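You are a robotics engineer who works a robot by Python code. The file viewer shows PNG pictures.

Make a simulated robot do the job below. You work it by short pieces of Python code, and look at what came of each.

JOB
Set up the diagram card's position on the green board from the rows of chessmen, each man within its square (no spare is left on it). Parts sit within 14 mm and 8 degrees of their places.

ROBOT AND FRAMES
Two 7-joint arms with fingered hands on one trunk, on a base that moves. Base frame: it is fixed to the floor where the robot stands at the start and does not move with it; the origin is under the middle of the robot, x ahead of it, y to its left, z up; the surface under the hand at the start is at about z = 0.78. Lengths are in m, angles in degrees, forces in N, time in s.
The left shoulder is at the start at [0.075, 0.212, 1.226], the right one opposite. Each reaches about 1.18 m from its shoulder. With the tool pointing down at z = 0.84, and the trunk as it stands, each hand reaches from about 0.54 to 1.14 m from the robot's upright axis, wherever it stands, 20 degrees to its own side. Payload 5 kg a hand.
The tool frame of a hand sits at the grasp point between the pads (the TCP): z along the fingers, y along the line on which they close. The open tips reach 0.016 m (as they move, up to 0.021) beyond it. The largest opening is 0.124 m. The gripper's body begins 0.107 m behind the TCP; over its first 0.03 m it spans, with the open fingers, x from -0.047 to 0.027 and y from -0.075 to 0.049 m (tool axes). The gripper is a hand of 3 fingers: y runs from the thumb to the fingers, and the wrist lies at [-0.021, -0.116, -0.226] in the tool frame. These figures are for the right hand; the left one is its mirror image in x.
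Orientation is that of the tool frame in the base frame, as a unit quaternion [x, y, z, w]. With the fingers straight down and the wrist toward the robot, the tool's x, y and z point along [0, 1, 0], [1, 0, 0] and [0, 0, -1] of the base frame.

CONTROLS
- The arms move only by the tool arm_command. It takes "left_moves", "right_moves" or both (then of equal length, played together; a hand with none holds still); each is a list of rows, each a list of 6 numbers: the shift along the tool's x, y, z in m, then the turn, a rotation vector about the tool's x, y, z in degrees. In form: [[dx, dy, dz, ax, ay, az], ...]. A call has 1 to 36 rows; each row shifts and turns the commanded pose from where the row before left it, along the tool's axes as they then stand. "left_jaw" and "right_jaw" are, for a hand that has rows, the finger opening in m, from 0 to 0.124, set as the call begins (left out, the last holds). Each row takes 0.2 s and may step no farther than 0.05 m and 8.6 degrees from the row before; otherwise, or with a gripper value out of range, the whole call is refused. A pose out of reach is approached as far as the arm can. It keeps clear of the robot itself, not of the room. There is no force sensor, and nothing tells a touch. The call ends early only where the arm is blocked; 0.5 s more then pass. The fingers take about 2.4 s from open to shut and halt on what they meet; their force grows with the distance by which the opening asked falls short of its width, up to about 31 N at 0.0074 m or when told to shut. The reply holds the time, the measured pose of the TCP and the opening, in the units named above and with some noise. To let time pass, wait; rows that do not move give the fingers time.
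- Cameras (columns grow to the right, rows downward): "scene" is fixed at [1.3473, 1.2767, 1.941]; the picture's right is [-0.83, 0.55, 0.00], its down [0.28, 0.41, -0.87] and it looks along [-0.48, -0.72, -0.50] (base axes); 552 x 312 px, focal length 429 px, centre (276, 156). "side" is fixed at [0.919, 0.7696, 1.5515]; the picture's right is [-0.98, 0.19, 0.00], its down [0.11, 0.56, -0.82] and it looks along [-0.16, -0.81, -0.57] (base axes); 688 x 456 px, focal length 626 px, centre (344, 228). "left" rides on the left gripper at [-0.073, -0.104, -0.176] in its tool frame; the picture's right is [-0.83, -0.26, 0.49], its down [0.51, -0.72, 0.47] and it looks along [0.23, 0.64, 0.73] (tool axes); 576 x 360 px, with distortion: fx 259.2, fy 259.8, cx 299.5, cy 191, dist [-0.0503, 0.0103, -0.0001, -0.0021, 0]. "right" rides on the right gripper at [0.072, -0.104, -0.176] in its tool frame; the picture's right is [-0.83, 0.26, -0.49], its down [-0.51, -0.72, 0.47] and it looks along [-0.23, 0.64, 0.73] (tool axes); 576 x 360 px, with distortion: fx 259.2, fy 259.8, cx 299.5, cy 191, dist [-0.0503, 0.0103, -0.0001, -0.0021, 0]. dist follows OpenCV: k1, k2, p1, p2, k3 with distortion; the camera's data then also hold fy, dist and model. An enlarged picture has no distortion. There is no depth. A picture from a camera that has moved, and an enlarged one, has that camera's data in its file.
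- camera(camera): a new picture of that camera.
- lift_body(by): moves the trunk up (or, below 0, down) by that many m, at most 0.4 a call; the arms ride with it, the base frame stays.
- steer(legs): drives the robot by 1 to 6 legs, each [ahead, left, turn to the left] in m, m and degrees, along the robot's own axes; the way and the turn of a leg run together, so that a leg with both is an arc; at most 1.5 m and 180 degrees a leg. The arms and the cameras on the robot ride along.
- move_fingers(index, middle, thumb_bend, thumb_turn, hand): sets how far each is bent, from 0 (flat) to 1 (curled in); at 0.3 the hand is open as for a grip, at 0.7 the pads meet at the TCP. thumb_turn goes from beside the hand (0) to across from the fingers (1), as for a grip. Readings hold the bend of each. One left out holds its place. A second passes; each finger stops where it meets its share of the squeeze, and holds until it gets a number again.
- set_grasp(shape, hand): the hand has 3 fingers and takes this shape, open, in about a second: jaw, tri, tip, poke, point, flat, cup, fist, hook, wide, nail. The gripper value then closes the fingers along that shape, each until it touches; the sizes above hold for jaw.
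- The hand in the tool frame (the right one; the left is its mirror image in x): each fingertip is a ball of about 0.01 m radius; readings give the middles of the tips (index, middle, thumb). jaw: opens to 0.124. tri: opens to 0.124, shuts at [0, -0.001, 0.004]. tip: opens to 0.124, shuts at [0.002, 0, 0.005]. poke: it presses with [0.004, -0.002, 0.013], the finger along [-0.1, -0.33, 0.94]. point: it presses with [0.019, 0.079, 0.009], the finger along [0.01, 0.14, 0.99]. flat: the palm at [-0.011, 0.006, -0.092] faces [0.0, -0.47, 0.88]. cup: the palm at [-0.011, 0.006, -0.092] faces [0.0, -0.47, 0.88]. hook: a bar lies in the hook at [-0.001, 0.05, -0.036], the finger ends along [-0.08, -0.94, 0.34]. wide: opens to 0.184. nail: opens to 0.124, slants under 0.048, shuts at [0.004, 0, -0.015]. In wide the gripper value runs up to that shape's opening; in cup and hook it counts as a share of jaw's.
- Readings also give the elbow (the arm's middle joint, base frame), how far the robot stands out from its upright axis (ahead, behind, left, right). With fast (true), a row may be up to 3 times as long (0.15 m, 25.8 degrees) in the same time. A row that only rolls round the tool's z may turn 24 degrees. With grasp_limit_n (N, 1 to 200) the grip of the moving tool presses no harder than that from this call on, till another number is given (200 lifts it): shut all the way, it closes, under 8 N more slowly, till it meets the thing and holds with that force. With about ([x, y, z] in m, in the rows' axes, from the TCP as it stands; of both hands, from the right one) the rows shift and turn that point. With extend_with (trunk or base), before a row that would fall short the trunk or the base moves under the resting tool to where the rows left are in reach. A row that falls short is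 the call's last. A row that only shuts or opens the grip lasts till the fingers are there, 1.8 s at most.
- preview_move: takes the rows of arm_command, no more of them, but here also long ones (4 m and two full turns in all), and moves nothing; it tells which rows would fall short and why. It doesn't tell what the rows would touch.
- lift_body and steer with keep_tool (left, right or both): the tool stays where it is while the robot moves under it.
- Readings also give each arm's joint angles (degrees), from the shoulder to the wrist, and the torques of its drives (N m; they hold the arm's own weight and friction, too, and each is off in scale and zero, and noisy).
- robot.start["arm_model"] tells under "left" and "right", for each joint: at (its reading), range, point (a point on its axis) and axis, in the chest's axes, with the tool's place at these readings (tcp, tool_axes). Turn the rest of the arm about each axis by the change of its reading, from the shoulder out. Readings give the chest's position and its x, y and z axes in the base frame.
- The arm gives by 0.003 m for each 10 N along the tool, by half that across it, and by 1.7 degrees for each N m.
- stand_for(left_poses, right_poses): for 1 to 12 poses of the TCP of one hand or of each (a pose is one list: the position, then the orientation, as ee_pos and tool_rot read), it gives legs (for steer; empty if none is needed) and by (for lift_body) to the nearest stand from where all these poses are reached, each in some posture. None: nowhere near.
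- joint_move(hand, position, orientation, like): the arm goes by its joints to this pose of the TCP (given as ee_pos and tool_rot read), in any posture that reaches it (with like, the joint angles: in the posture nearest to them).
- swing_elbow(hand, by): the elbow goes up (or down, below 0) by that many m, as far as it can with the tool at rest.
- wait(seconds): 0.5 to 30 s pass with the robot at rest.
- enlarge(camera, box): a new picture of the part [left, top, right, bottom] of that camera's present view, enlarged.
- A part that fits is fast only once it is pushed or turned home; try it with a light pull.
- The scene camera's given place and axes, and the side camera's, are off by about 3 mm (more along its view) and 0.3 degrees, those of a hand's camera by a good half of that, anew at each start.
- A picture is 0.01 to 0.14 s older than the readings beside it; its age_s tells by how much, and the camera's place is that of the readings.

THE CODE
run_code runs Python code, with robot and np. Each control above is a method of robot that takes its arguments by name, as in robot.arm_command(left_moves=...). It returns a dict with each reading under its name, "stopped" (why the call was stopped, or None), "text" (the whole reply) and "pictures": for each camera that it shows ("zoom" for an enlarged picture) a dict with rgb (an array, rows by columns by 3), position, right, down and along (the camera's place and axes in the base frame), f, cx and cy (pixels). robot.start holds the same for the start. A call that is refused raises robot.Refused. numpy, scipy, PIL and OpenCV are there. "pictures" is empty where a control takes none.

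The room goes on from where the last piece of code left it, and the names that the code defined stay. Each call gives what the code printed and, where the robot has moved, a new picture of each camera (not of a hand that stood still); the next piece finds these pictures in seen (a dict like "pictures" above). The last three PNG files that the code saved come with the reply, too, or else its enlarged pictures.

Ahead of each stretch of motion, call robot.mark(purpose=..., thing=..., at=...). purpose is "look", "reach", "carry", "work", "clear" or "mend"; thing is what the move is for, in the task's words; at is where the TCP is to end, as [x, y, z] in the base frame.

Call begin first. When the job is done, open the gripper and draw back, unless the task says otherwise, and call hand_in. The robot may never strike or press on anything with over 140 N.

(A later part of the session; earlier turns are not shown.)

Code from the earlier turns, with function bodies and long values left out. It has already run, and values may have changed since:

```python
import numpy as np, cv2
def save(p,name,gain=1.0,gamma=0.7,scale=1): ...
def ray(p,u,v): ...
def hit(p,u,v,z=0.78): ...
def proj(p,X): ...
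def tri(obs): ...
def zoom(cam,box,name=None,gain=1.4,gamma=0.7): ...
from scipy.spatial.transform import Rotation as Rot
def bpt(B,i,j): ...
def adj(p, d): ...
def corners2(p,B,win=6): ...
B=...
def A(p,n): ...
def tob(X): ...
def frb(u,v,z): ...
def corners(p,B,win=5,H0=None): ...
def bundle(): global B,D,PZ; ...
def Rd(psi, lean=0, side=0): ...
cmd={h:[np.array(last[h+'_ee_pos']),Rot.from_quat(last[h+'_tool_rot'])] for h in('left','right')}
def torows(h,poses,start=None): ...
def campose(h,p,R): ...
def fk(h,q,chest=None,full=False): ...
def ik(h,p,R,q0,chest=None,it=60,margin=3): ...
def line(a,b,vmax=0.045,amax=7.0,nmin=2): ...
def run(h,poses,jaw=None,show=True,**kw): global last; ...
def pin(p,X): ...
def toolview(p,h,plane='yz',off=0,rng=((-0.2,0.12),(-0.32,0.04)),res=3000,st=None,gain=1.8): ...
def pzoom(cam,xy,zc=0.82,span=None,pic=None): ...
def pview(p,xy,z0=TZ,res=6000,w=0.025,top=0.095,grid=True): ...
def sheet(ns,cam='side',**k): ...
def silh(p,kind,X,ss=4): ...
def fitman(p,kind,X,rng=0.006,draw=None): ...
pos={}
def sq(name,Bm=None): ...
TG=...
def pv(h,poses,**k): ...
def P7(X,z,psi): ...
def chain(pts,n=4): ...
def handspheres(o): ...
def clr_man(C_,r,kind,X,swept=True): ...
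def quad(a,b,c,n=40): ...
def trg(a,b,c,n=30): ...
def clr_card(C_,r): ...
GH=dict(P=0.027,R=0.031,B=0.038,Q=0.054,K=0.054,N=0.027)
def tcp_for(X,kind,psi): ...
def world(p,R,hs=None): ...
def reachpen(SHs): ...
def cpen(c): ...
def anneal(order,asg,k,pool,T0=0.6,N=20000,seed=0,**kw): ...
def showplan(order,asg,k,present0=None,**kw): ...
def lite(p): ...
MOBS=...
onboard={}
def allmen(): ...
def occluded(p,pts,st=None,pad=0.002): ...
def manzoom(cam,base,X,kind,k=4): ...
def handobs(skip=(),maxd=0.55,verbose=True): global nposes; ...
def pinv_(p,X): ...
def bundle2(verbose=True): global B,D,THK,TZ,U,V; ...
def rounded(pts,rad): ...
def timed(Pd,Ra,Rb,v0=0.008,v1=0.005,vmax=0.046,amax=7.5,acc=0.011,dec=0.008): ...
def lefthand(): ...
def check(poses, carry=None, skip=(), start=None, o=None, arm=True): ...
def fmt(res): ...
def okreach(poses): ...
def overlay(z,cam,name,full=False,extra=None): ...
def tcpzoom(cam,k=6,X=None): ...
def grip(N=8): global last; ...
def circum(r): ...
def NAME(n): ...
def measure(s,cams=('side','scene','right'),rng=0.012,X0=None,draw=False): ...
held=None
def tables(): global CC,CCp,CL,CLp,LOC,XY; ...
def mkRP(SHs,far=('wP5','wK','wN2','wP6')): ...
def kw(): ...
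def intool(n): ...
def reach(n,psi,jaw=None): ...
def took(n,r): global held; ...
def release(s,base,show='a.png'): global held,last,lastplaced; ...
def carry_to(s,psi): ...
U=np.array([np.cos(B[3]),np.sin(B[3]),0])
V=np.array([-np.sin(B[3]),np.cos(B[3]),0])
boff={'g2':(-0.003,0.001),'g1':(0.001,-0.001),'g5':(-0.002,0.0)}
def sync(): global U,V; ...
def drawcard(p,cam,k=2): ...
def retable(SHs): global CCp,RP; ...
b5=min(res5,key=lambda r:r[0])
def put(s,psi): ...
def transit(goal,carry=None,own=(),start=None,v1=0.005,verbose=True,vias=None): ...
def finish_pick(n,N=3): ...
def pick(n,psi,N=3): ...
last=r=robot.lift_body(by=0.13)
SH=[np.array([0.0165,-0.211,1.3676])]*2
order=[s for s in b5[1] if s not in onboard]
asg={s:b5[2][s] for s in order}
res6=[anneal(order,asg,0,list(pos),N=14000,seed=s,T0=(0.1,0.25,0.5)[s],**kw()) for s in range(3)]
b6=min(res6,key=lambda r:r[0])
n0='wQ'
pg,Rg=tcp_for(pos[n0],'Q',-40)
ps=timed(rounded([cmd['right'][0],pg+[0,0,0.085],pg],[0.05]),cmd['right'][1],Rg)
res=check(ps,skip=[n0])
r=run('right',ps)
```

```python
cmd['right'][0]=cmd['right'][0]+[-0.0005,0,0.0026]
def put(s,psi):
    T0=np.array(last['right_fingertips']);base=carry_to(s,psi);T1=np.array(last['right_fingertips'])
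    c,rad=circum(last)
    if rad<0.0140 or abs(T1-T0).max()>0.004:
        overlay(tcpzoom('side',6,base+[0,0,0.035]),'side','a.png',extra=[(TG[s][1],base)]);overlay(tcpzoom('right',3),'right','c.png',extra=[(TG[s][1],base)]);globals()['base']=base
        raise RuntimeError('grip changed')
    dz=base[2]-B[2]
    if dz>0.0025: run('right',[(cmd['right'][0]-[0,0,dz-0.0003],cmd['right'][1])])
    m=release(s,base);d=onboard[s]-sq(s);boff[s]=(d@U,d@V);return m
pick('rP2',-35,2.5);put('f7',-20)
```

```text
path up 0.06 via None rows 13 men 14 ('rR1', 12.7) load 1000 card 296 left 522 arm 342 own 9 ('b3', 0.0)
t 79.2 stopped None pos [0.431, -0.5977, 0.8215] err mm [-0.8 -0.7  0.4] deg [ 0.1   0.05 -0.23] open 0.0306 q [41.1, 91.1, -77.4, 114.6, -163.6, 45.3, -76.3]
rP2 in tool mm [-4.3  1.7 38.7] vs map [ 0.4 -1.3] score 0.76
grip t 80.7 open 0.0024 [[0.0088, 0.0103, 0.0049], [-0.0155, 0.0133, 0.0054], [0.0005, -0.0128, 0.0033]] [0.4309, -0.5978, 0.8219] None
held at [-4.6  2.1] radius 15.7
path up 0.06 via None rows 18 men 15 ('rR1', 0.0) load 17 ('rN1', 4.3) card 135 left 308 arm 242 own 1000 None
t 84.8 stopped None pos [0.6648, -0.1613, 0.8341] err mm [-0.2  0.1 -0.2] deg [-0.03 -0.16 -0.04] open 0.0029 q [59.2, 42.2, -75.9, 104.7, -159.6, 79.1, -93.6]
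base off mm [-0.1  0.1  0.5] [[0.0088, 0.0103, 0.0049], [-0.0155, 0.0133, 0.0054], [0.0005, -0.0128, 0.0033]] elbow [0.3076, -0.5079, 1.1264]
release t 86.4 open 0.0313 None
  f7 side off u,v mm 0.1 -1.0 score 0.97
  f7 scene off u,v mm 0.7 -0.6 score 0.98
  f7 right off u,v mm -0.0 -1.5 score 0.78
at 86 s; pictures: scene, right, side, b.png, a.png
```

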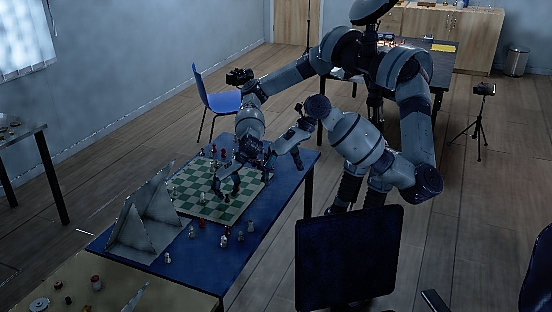

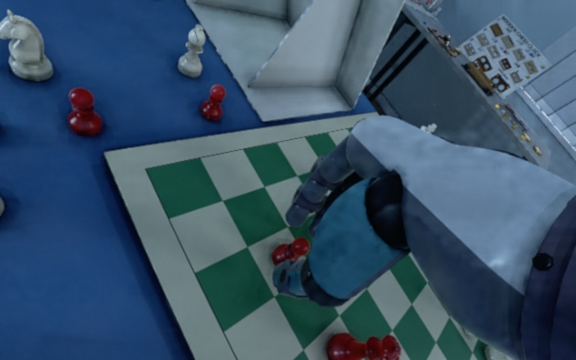

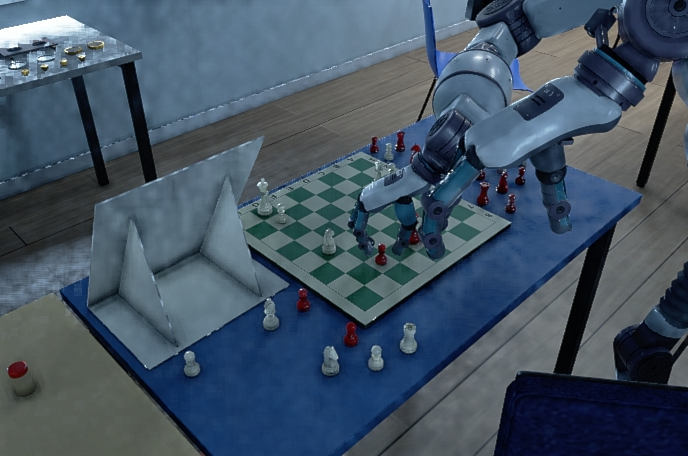

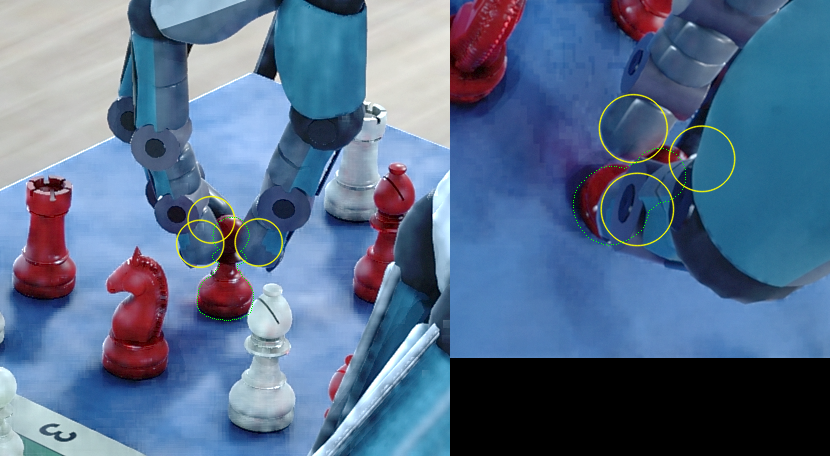

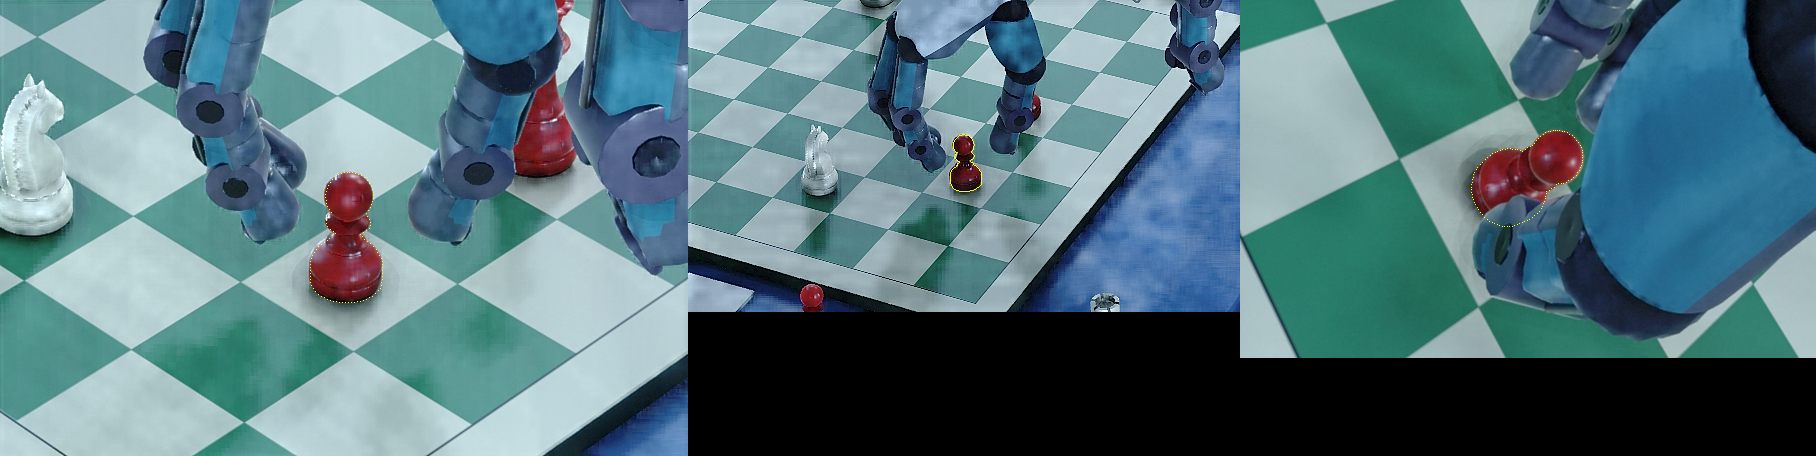

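```python
pick('rP8',-5,2.5);put('g6',20)
```

```text
path up 0.06 via None rows 12 men 17 ('wN1', 11.7) load 1000 card 132 left 167 arm 211 own 9 ('f7', 0.0)
t 89.4 stopped None pos [0.7631, 0.0283, 0.8198] err mm [-1.2  0.5 -1.3] deg [ 0.17  0.15 -0.11] open 0.0316 q [66.1, 20.5, -79.5, 81.4, -156.3, 69.6, -106.5]
rP8 in tool mm [-5.1  2.7 37. ] vs map [ 1.1 -0.2] score 0.81
grip t 91.0 open 0.0039 [[0.008, 0.0122, 0.0056], [-0.016, 0.011, 0.0051], [0.0005, -0.0148, 0.0042]] [0.7631, 0.0282, 0.82] None
held at [-3.5  0.8] radius 16.1
path up 0.06 via None rows 12 men 17 ('wN1', 0.0) load 24 ('g5', 10.3) card 78 left 168 arm 158 own 1000 None
t 93.9 stopped None pos [0.7315, -0.1797, 0.8331] err mm [-0.5 -3.   0.7] deg [ 0.07  0.09 -0.21] open 0.0041 q [65.8, 45.6, -79.4, 92.2, -136.9, 45.5, -141.2]
base off mm [-0.5 -2.9  1.4] [[0.008, 0.0122, 0.0056], [-0.0158, 0.0102, 0.0043], [0.0005, -0.0148, 0.0042]] elbow [0.3167, -0.5262, 1.172]
release t 95.4 open 0.0322 None
  g6 side off u,v mm -0.7 0.9 score 0.92
  g6 scene off u,v mm -0.9 1.5 score 0.85
  g6 right off u,v mm -0.1 -0.1 score 0.84
at 95 s; pictures: scene, right, side, b.png, a.png
```

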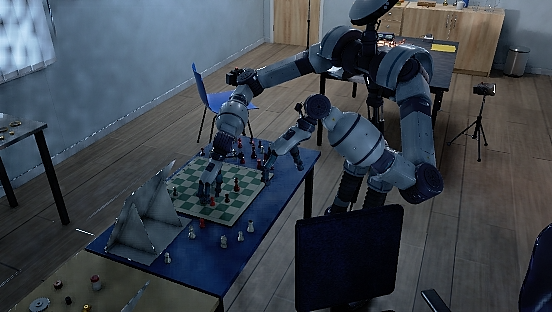

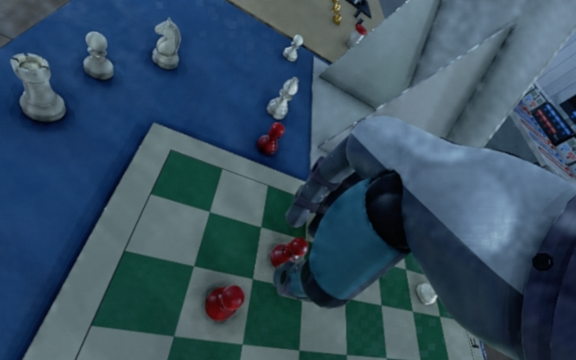

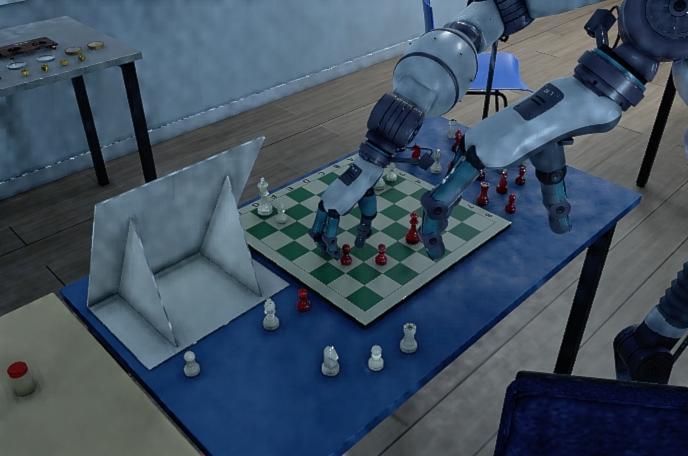

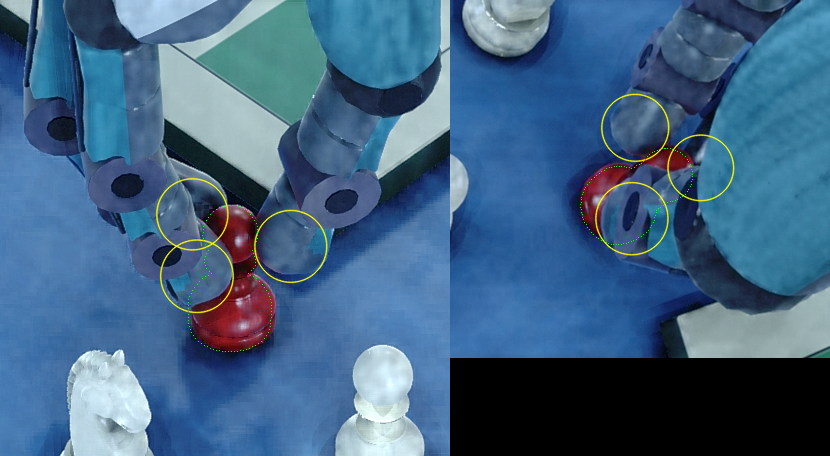

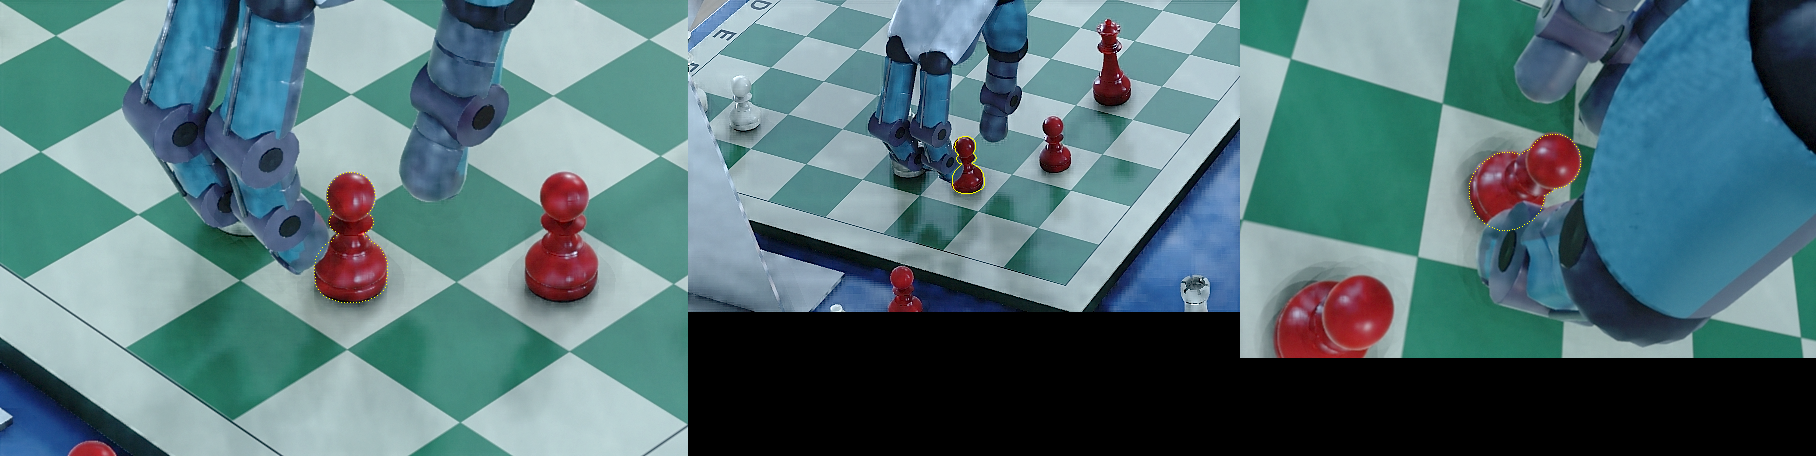

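```python
p=handobs();bundle2();sync()
pick('wR2',-15,2.5);put('e1',-50)
```

```text
corners 3 | wP5 [0.3 0.7] 0.90; wB2 [1.2 1.1] 0.95; rP7 [0.5 0.2] 0.90; wP7 [0.4 0.6] 0.83; wN1 [0.6 0.9] 0.98
B [ 0.6709 -0.3117  0.7947  0.5837  0.05  ] thk 0.0116 sd [0.0004 0.0004 0.0014 0.0008 0.    ] rms 0.51 men moved mm [0.1 0.1] 0.4 Dright [ 0.0024 -0.0007 -0.0047  0.0007  0.0019 -0.0027]
path up 0.06 via None rows 13 men 17 ('wP7', 12.7) load 1000 card 80 left 123 arm 168 own 9 ('wR2', 12.0)
t 98.5 stopped None pos [0.6735, 0.0591, 0.8285] err mm [ 0.6  0.3 -0.4] deg [ 0.   -0.    0.05] open 0.0323 q [72.3, 20.1, -93.2, 93.1, -154.3, 82.3, -82.6]
wR2 in tool mm [-2.5 -1.7 45.4] vs map [-0.8  2.7] score 0.79
grip t 99.8 open 0.011 [[0.0091, 0.0137, 0.0051], [-0.0162, 0.016, 0.0052], [-0.0003, -0.0172, 0.0043]] [0.6732, 0.059, 0.8282] None
held at [-4.8  1.1] radius 18.8
path up 0.06 via [ 0.05 -0.04] rows 19 men 20 ('wP7', 0.0) load 18 ('g5', 9.7) card 114 left 119 arm 166 own 1000 None
t 104.0 stopped None pos [0.79, -0.4419, 0.841] err mm [-1.3 -1.5  0.5] deg [-0.22 -0.08  0.24] open 0.0095 q [73.4, 48.5, -85.7, 77.4, -143.7, 69.5, -85.8]
base off mm [-1.3 -1.6  1.2] [[0.0088, 0.0135, 0.006], [-0.0162, 0.016, 0.0052], [0.0003, -0.0163, 0.0042]] elbow [0.3227, -0.5465, 1.2141]
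release t 105.5 open 0.0327 None
  e1 side off u,v mm -4.0 -1.3 score 0.77
  e1 scene off u,v mm -3.5 -0.8 score 0.76
  e1 right off u,v mm -2.7 -1.1 score 0.63
at 105 s; pictures: scene, right, side, b.png, a.png
```

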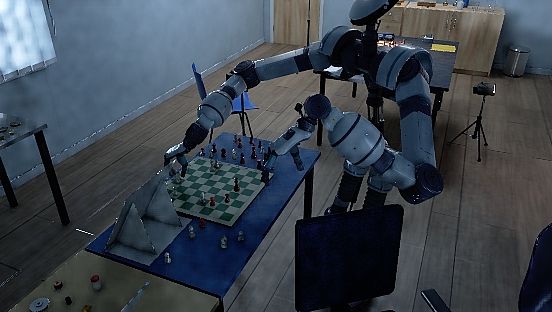

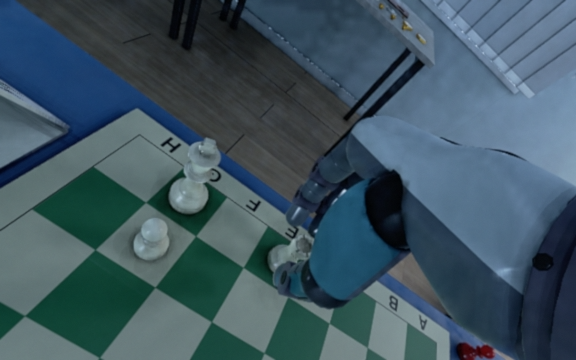

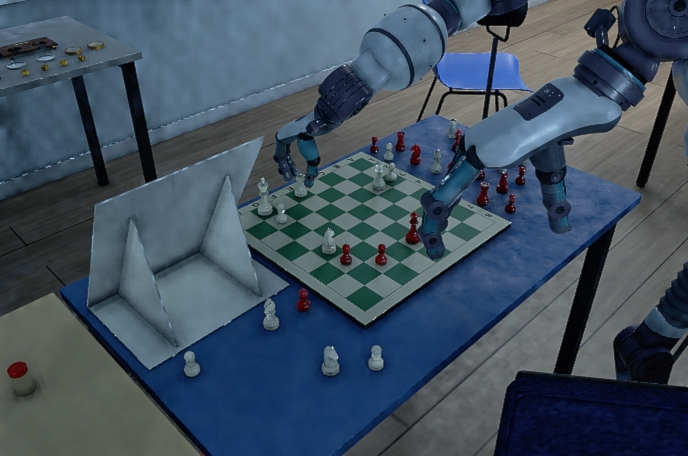

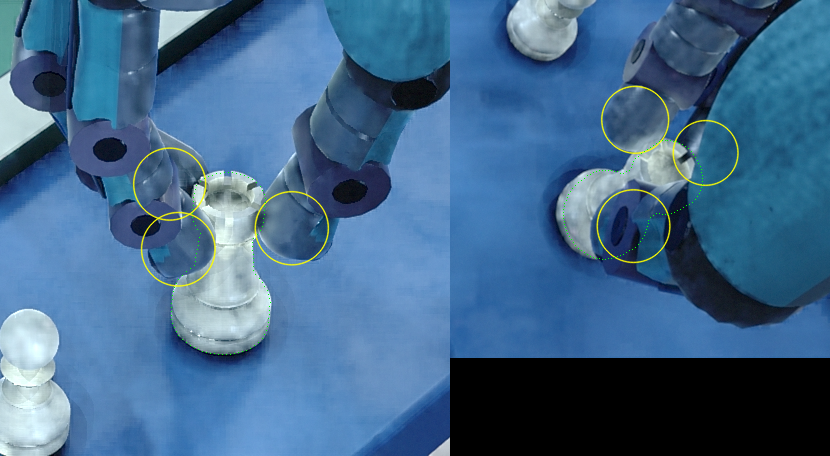

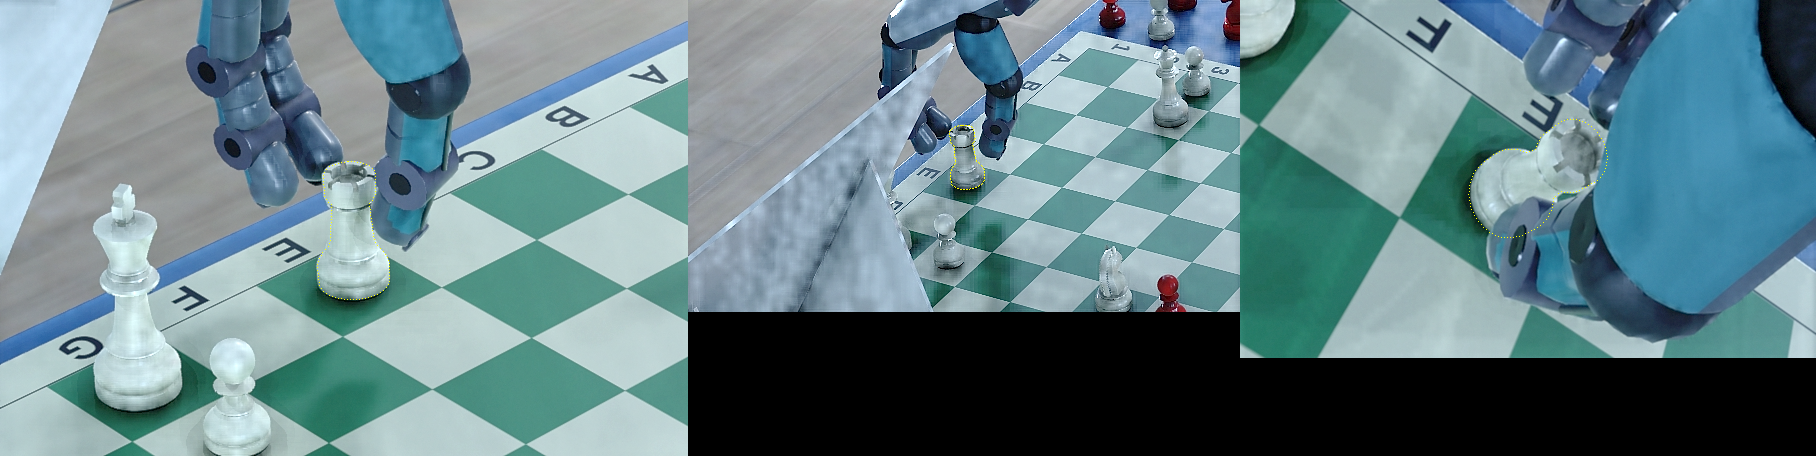

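```python
pick('rP1',-95,2.5);put('b5',-95)
p=handobs();bundle2();sync()
```

```text
path up 0.06 via None rows 14 men 18 ('wP1', 13.7) load 1000 card 123 left 527 arm 178 own 7 ('e1', 0.0)
t 108.6 stopped None pos [0.5708, -0.6387, 0.8219] err mm [-2.6  0.9  0.5] deg [-0.34  0.13  0.07] open 0.0328 q [63.4, 68.6, -82.0, 89.5, -136.0, 84.8, -52.9]
rP1 in tool mm [-3.2  2.4 38.8] vs map [-1.6 -1.5] score 0.78
grip t 110.1 open 0.0055 [[0.0079, 0.0141, 0.005], [-0.0165, 0.009, 0.0048], [0.0001, -0.0162, 0.0041]] [0.5708, -0.6387, 0.8223] None
held at [-2.   0.5] radius 16.8
path up 0.06 via None rows 14 men 19 ('wP1', 0.0) load 18 ('a3', 6.7) card 218 left 404 arm 252 own 1000 None
t 113.3 stopped None pos [0.5545, -0.3584, 0.835] err mm [-1.6  1.2  0.4] deg [-0.34  0.13  0.07] open 0.0044 q [70.9, 52.9, -91.5, 105.9, -131.4, 105.0, -27.4]
base off mm [-1.7  1.   1.1] [[0.0079, 0.0141, 0.005], [-0.0153, 0.0097, 0.0052], [-0.0007, -0.0135, 0.0043]] elbow [0.2919, -0.5719, 1.2125]
release t 114.9 open 0.0349 None
  b5 side off u,v mm -1.5 -0.9 score 0.67
  b5 scene off u,v mm -0.3 0.0 score 0.80
  b5 right off u,v mm -1.7 -0.6 score 0.82
corners 20 | wP1 [0.1 0.1] 0.79; rR1 [0.4 1.3] 0.91
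B [ 0.6709 -0.3117  0.7949  0.5837  0.05  ] thk 0.0116 sd [0.0003 0.0003 0.0014 0.0007 0.    ] rms 0.51 men moved mm [0.  0.1] 0.1 Dright [ 0.0026 -0.0008 -0.0049  0.0009  0.0015 -0.0023]
at 115 s; pictures: scene, right, side, b.png, a.png
```

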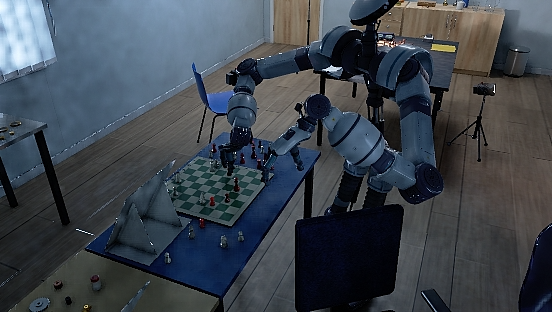

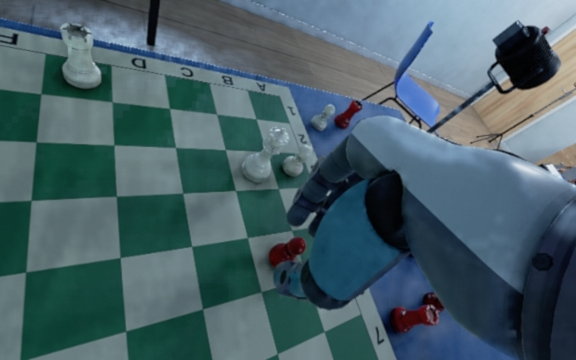

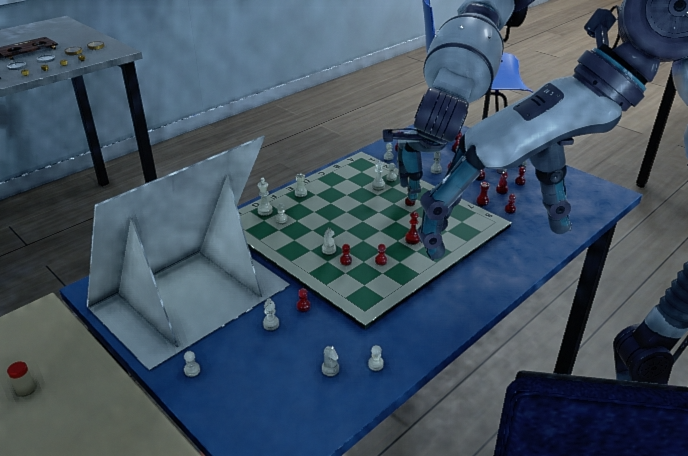

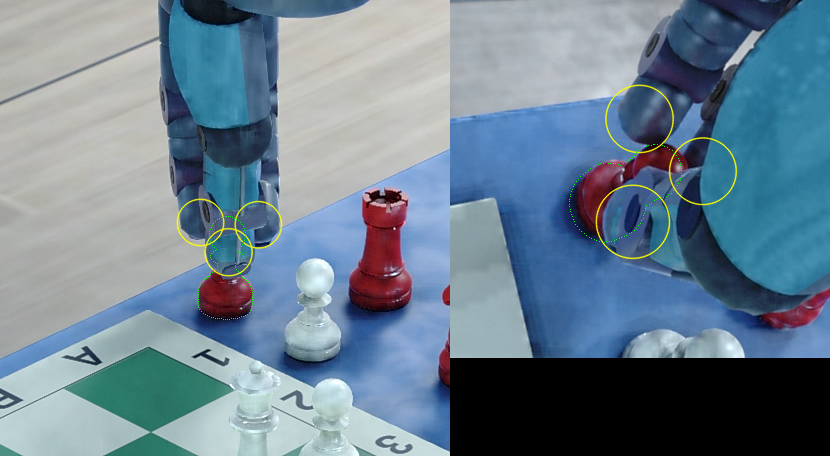

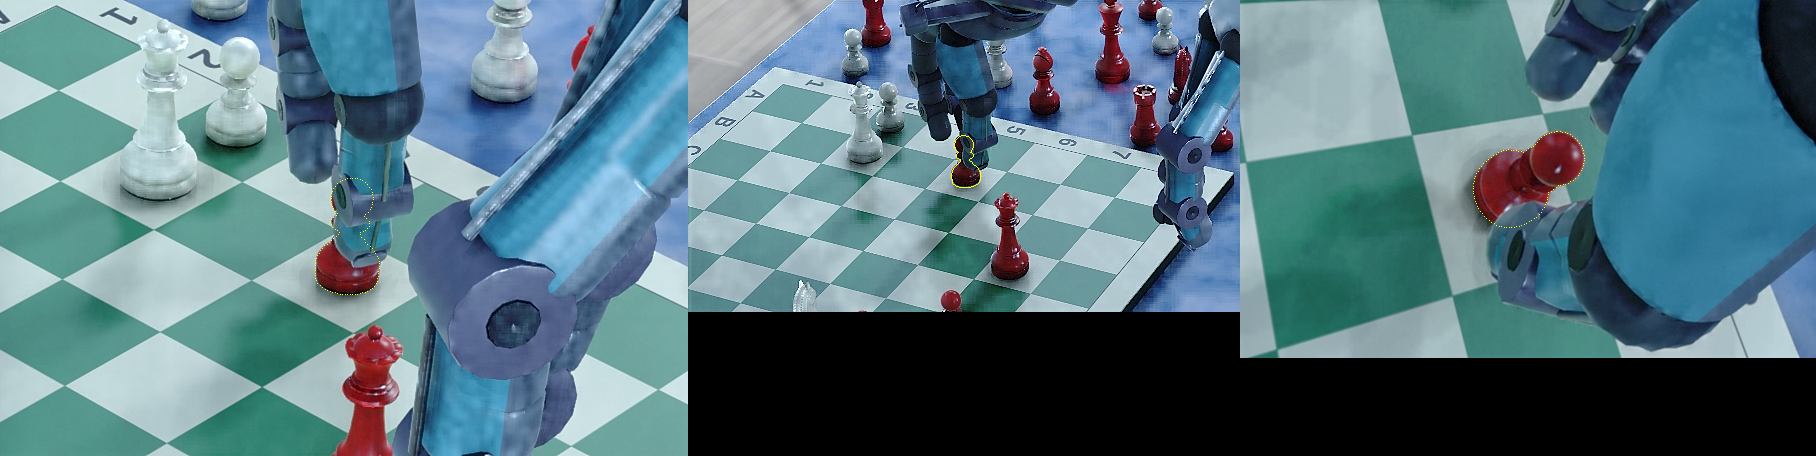

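```python
cmd['right'][0]=cmd['right'][0]+[-0.001,0,0.0002]
pick('wB1',-115,2.5);put('b2',-115)
p=handobs();bundle2();sync()
```

```text
path up 0.06 via None rows 11 men 17 ('rN1', 10.7) load 1000 card 218 left 406 arm 252 own 10 ('wB1', 10.7)
t 117.6 stopped None pos [0.4471, -0.5084, 0.8317] err mm [-0.2  0.9 -0.5] deg [ 0.11 -0.02 -0.07] open 0.0349 q [66.0, 70.4, -90.1, 110.2, -125.2, 99.6, -18.2]
wB1 in tool mm [-5.2  1.  48.3] vs map [-1.1  0.7] score 0.72
grip t 119.3 open 0.0061 [[0.0077, 0.0084, 0.0044], [-0.015, 0.0105, 0.0051], [-0.0001, -0.0189, 0.0044]] [0.4468, -0.5084, 0.832] None
held at [-4.8 -2.8] radius 16.8
path up 0.06 via None rows 12 men 18 ('rN1', 0.0) load 19 ('a3', 6.0) card 208 left 518 arm 203 own 1000 None
t 122.1 stopped None pos [0.6388, -0.488, 0.8437] err mm [-0.4 -0.1 -0.6] deg [ 0.02  0.11 -0.07] open 0.0057 q [73.2, 52.4, -86.4, 83.3, -123.7, 102.5, -30.9]
base off mm [-0.5 -0.1  0.1] [[0.0084, 0.0075, 0.0054], [-0.015, 0.0105, 0.0051], [-0.0003, -0.0181, 0.0044]] elbow [0.301, -0.5694, 1.2251]
release t 123.7 open 0.032 None
  b2 side off u,v mm -2.0 -0.6 score 0.64
  b2 scene off u,v mm 14.7 6.8 score 0.56
  b2 right off u,v mm -3.2 -0.2 score 0.55
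corners 0 | 
B [ 0.6709 -0.3117  0.7949  0.5837  0.05  ] thk 0.0116 sd [0.0003 0.0003 0.0014 0.0007 0.    ] rms 0.51 men moved mm [ 0. -0.] 0.0 Dright [ 0.0026 -0.0008 -0.0049  0.0009  0.0015 -0.0023]
at 124 s; pictures: scene, right, side, b.png, a.png
```

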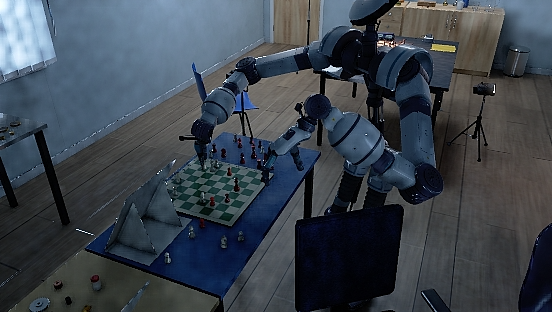

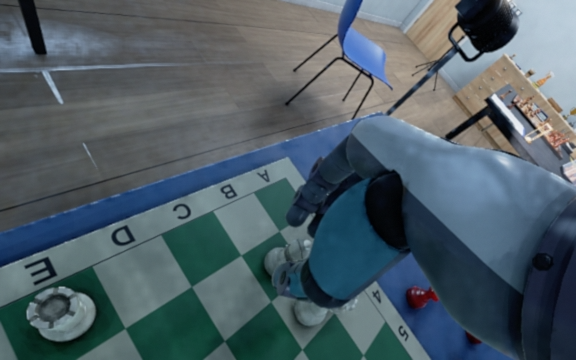

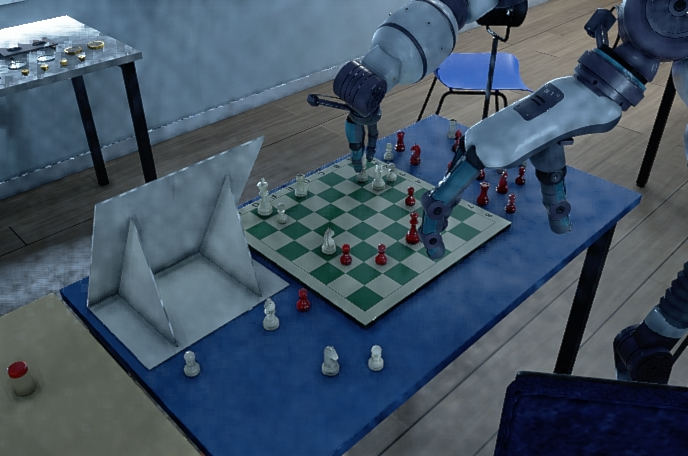

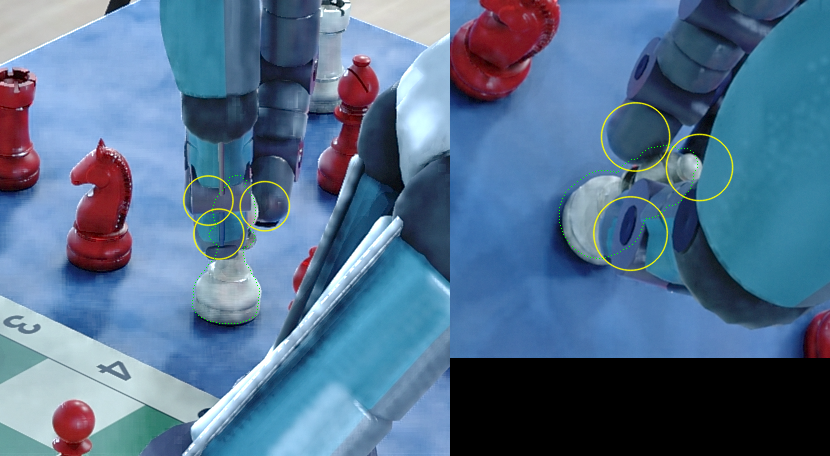

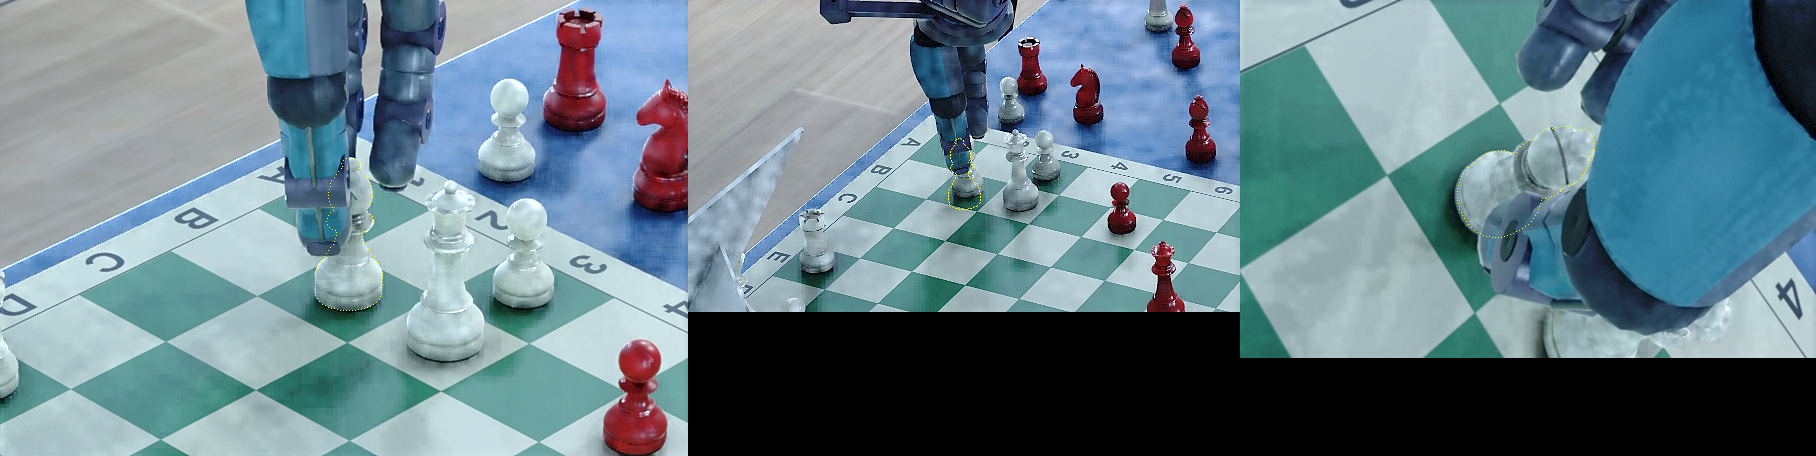

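```python
reach('rN1',-112)
t,s,z=intool('rN1');i0=overlay(z,'right','c.png',extra=[('N',pos['rN1'])])
zsd=tcpzoom('side',6,pos['rN1']+[0,0,0.03]);overlay(zsd,'side','a.png',extra=[('N',pos['rN1'])])
```

```text
path up 0.06 via None rows 11 men 13 ('rR1', 10.7) load 1000 card 208 left 525 arm 204 own 5 ('rN1', 10.0)
t 126.4 stopped None pos [0.4864, -0.5602, 0.8142] err mm [ 0.  -0.1  0. ] deg [ 0.11 -0.02 -0.37] open 0.032 q [66.0, 69.5, -89.9, 101.5, -127.5, 94.6, -27.1]
rN1 in tool mm [-4.8  1.5 30.8] vs map [-0.8 -1. ] score 0.62
at 126 s; pictures: scene, right, side, c.png, a.png
```

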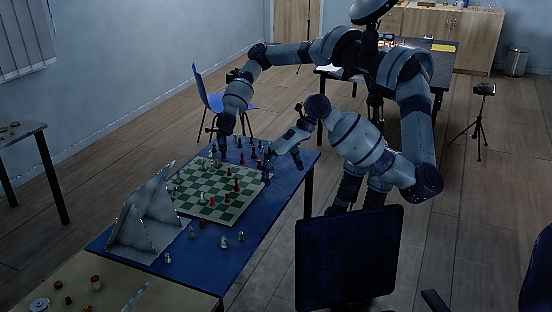

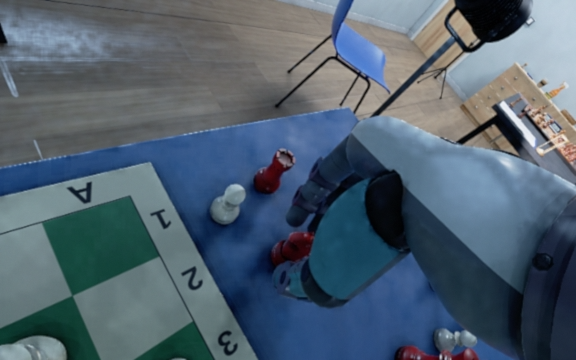

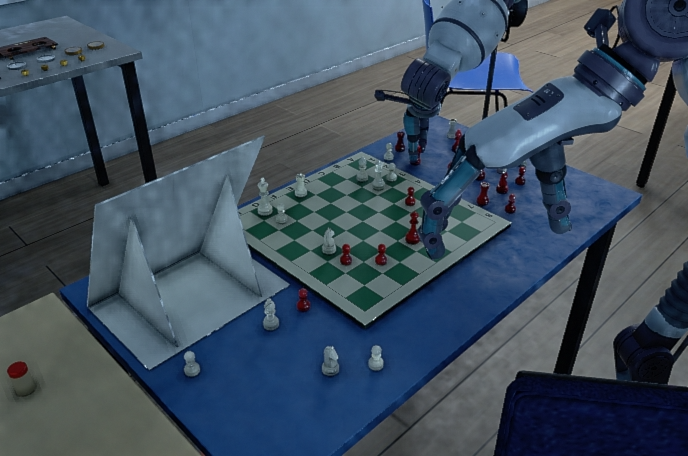

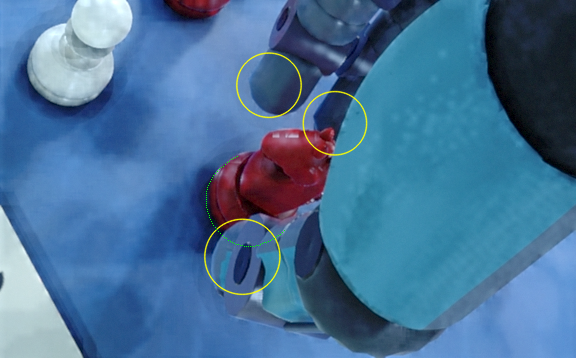

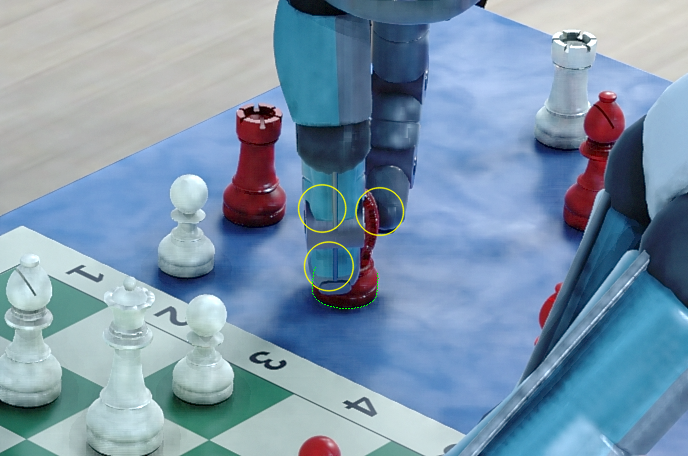

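```python
X=pos['rN1'].copy();r=grip(3);print(circum(r))
overlay(tcpzoom('side',6,X+[0,0,0.03]),'side','a.png',extra=[('N',X)]);overlay(tcpzoom('scene',6,X+[0,0,0.03]),'scene','b.png',extra=[('N',X)]);overlay(tcpzoom('right',3),'right','c.png',extra=[('N',X)])
```

```text
grip t 128.0 open 0.0038 [[0.008, 0.0083, 0.0059], [-0.0164, 0.0129, 0.0051], [0.0002, -0.016, 0.0043]] [0.4864, -0.5602, 0.8147] None
(array([-0.0063, -0.0005]), np.float64(0.01679359471634608))
at 128 s; pictures: scene, right, side, a.png, b.png, c.png
```

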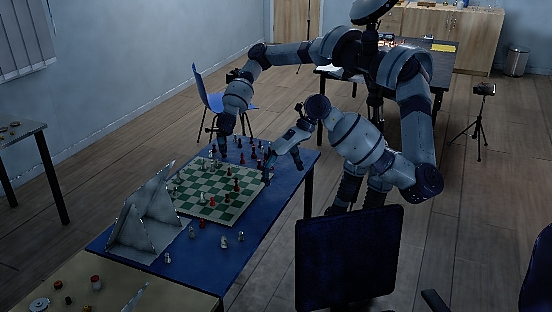

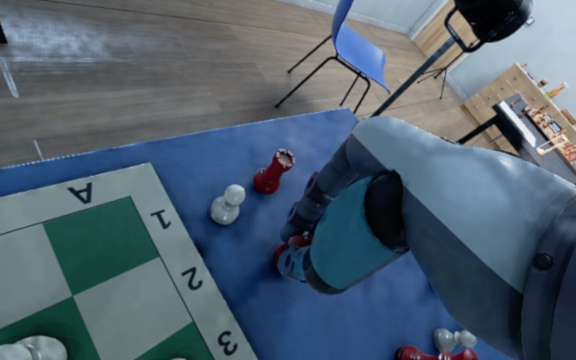

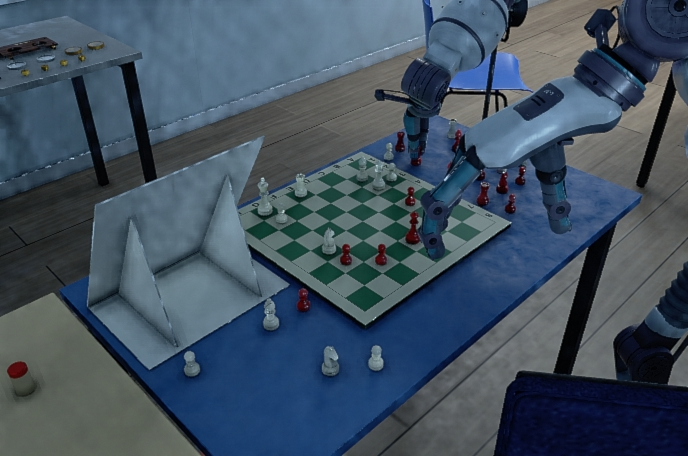

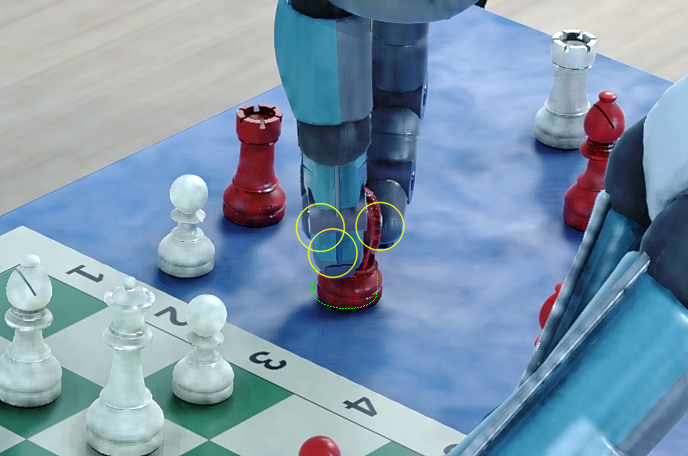

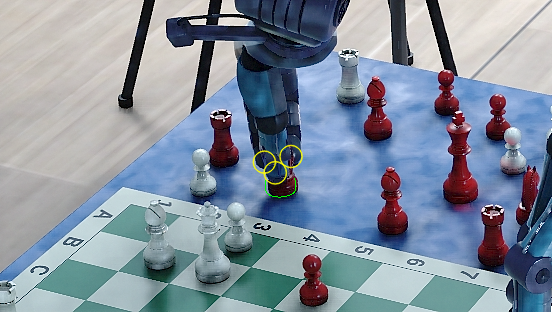

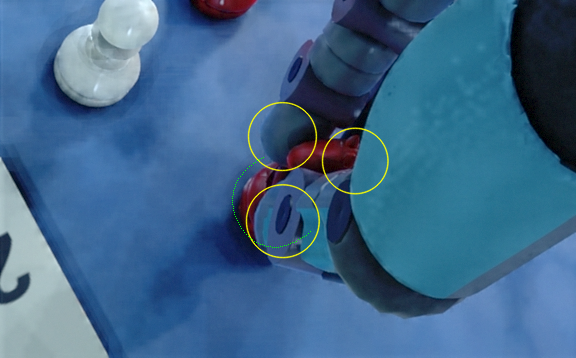

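```python
took('rN1',last);held[1][:2]=[-0.006,-0.0005]
for psi in (-105,-100,-95,-90):
    R=Rd(psi);g=sq('f6')-R.apply(held[1]);print(psi,fmt(check([(g+[0,0,dz],R) for dz in(0.04,0.02,0)],start=(g+[0,0,0.06],R),arm=False)))
put('f6',-95)
p=handobs();bundle2();sync()
```

```text
held at [-6.3 -0.5] radius 16.8
-105 men 6 ('g6', 2.7) load 1000 card 57 left 277 arm 1000
-100 men 9 ('g6', 2.7) load 1000 card 67 left 277 arm 1000
-95 men 12 ('g6', 2.7) load 1000 card 78 left 278 arm 1000
-90 men 14 ('f7', 2.7) load 1000 card 89 left 281 arm 1000
path up 0.06 via None rows 16 men 12 ('g6', 15.7) load 23 ('a3', 5.3) card 77 left 285 arm 120 own 1000 None
t 131.6 stopped None pos [0.6984, -0.2098, 0.8279] err mm [ 0.3 -1.   0.9] deg [-0.11  0.   -0.16] open 0.0038 q [83.6, 28.0, -103.9, 79.9, -118.5, 99.7, -26.6]
base off mm [ 0.3 -1.1  1.6] [[0.008, 0.0083, 0.0059], [-0.0164, 0.0129, 0.0051], [0.0002, -0.016, 0.0043]] elbow [0.4336, -0.4065, 1.2358]
release t 133.2 open 0.032 None
  f6 side off u,v mm -0.2 0.8 score 0.91
  f6 scene off u,v mm -0.1 1.4 score 0.84
  f6 right off u,v mm -11.3 -1.1 score 0.62
corners 24 | 
B [ 0.6707 -0.3116  0.7949  0.5836  0.05  ] thk 0.0115 sd [0.0002 0.0002 0.0014 0.0007 0.    ] rms 0.51 men moved mm [-0.1  0.1] 0.2 Dright [ 0.0026 -0.0006 -0.0051  0.0013  0.0017 -0.0021]
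at 133 s; pictures: scene, right, side, a.png
```

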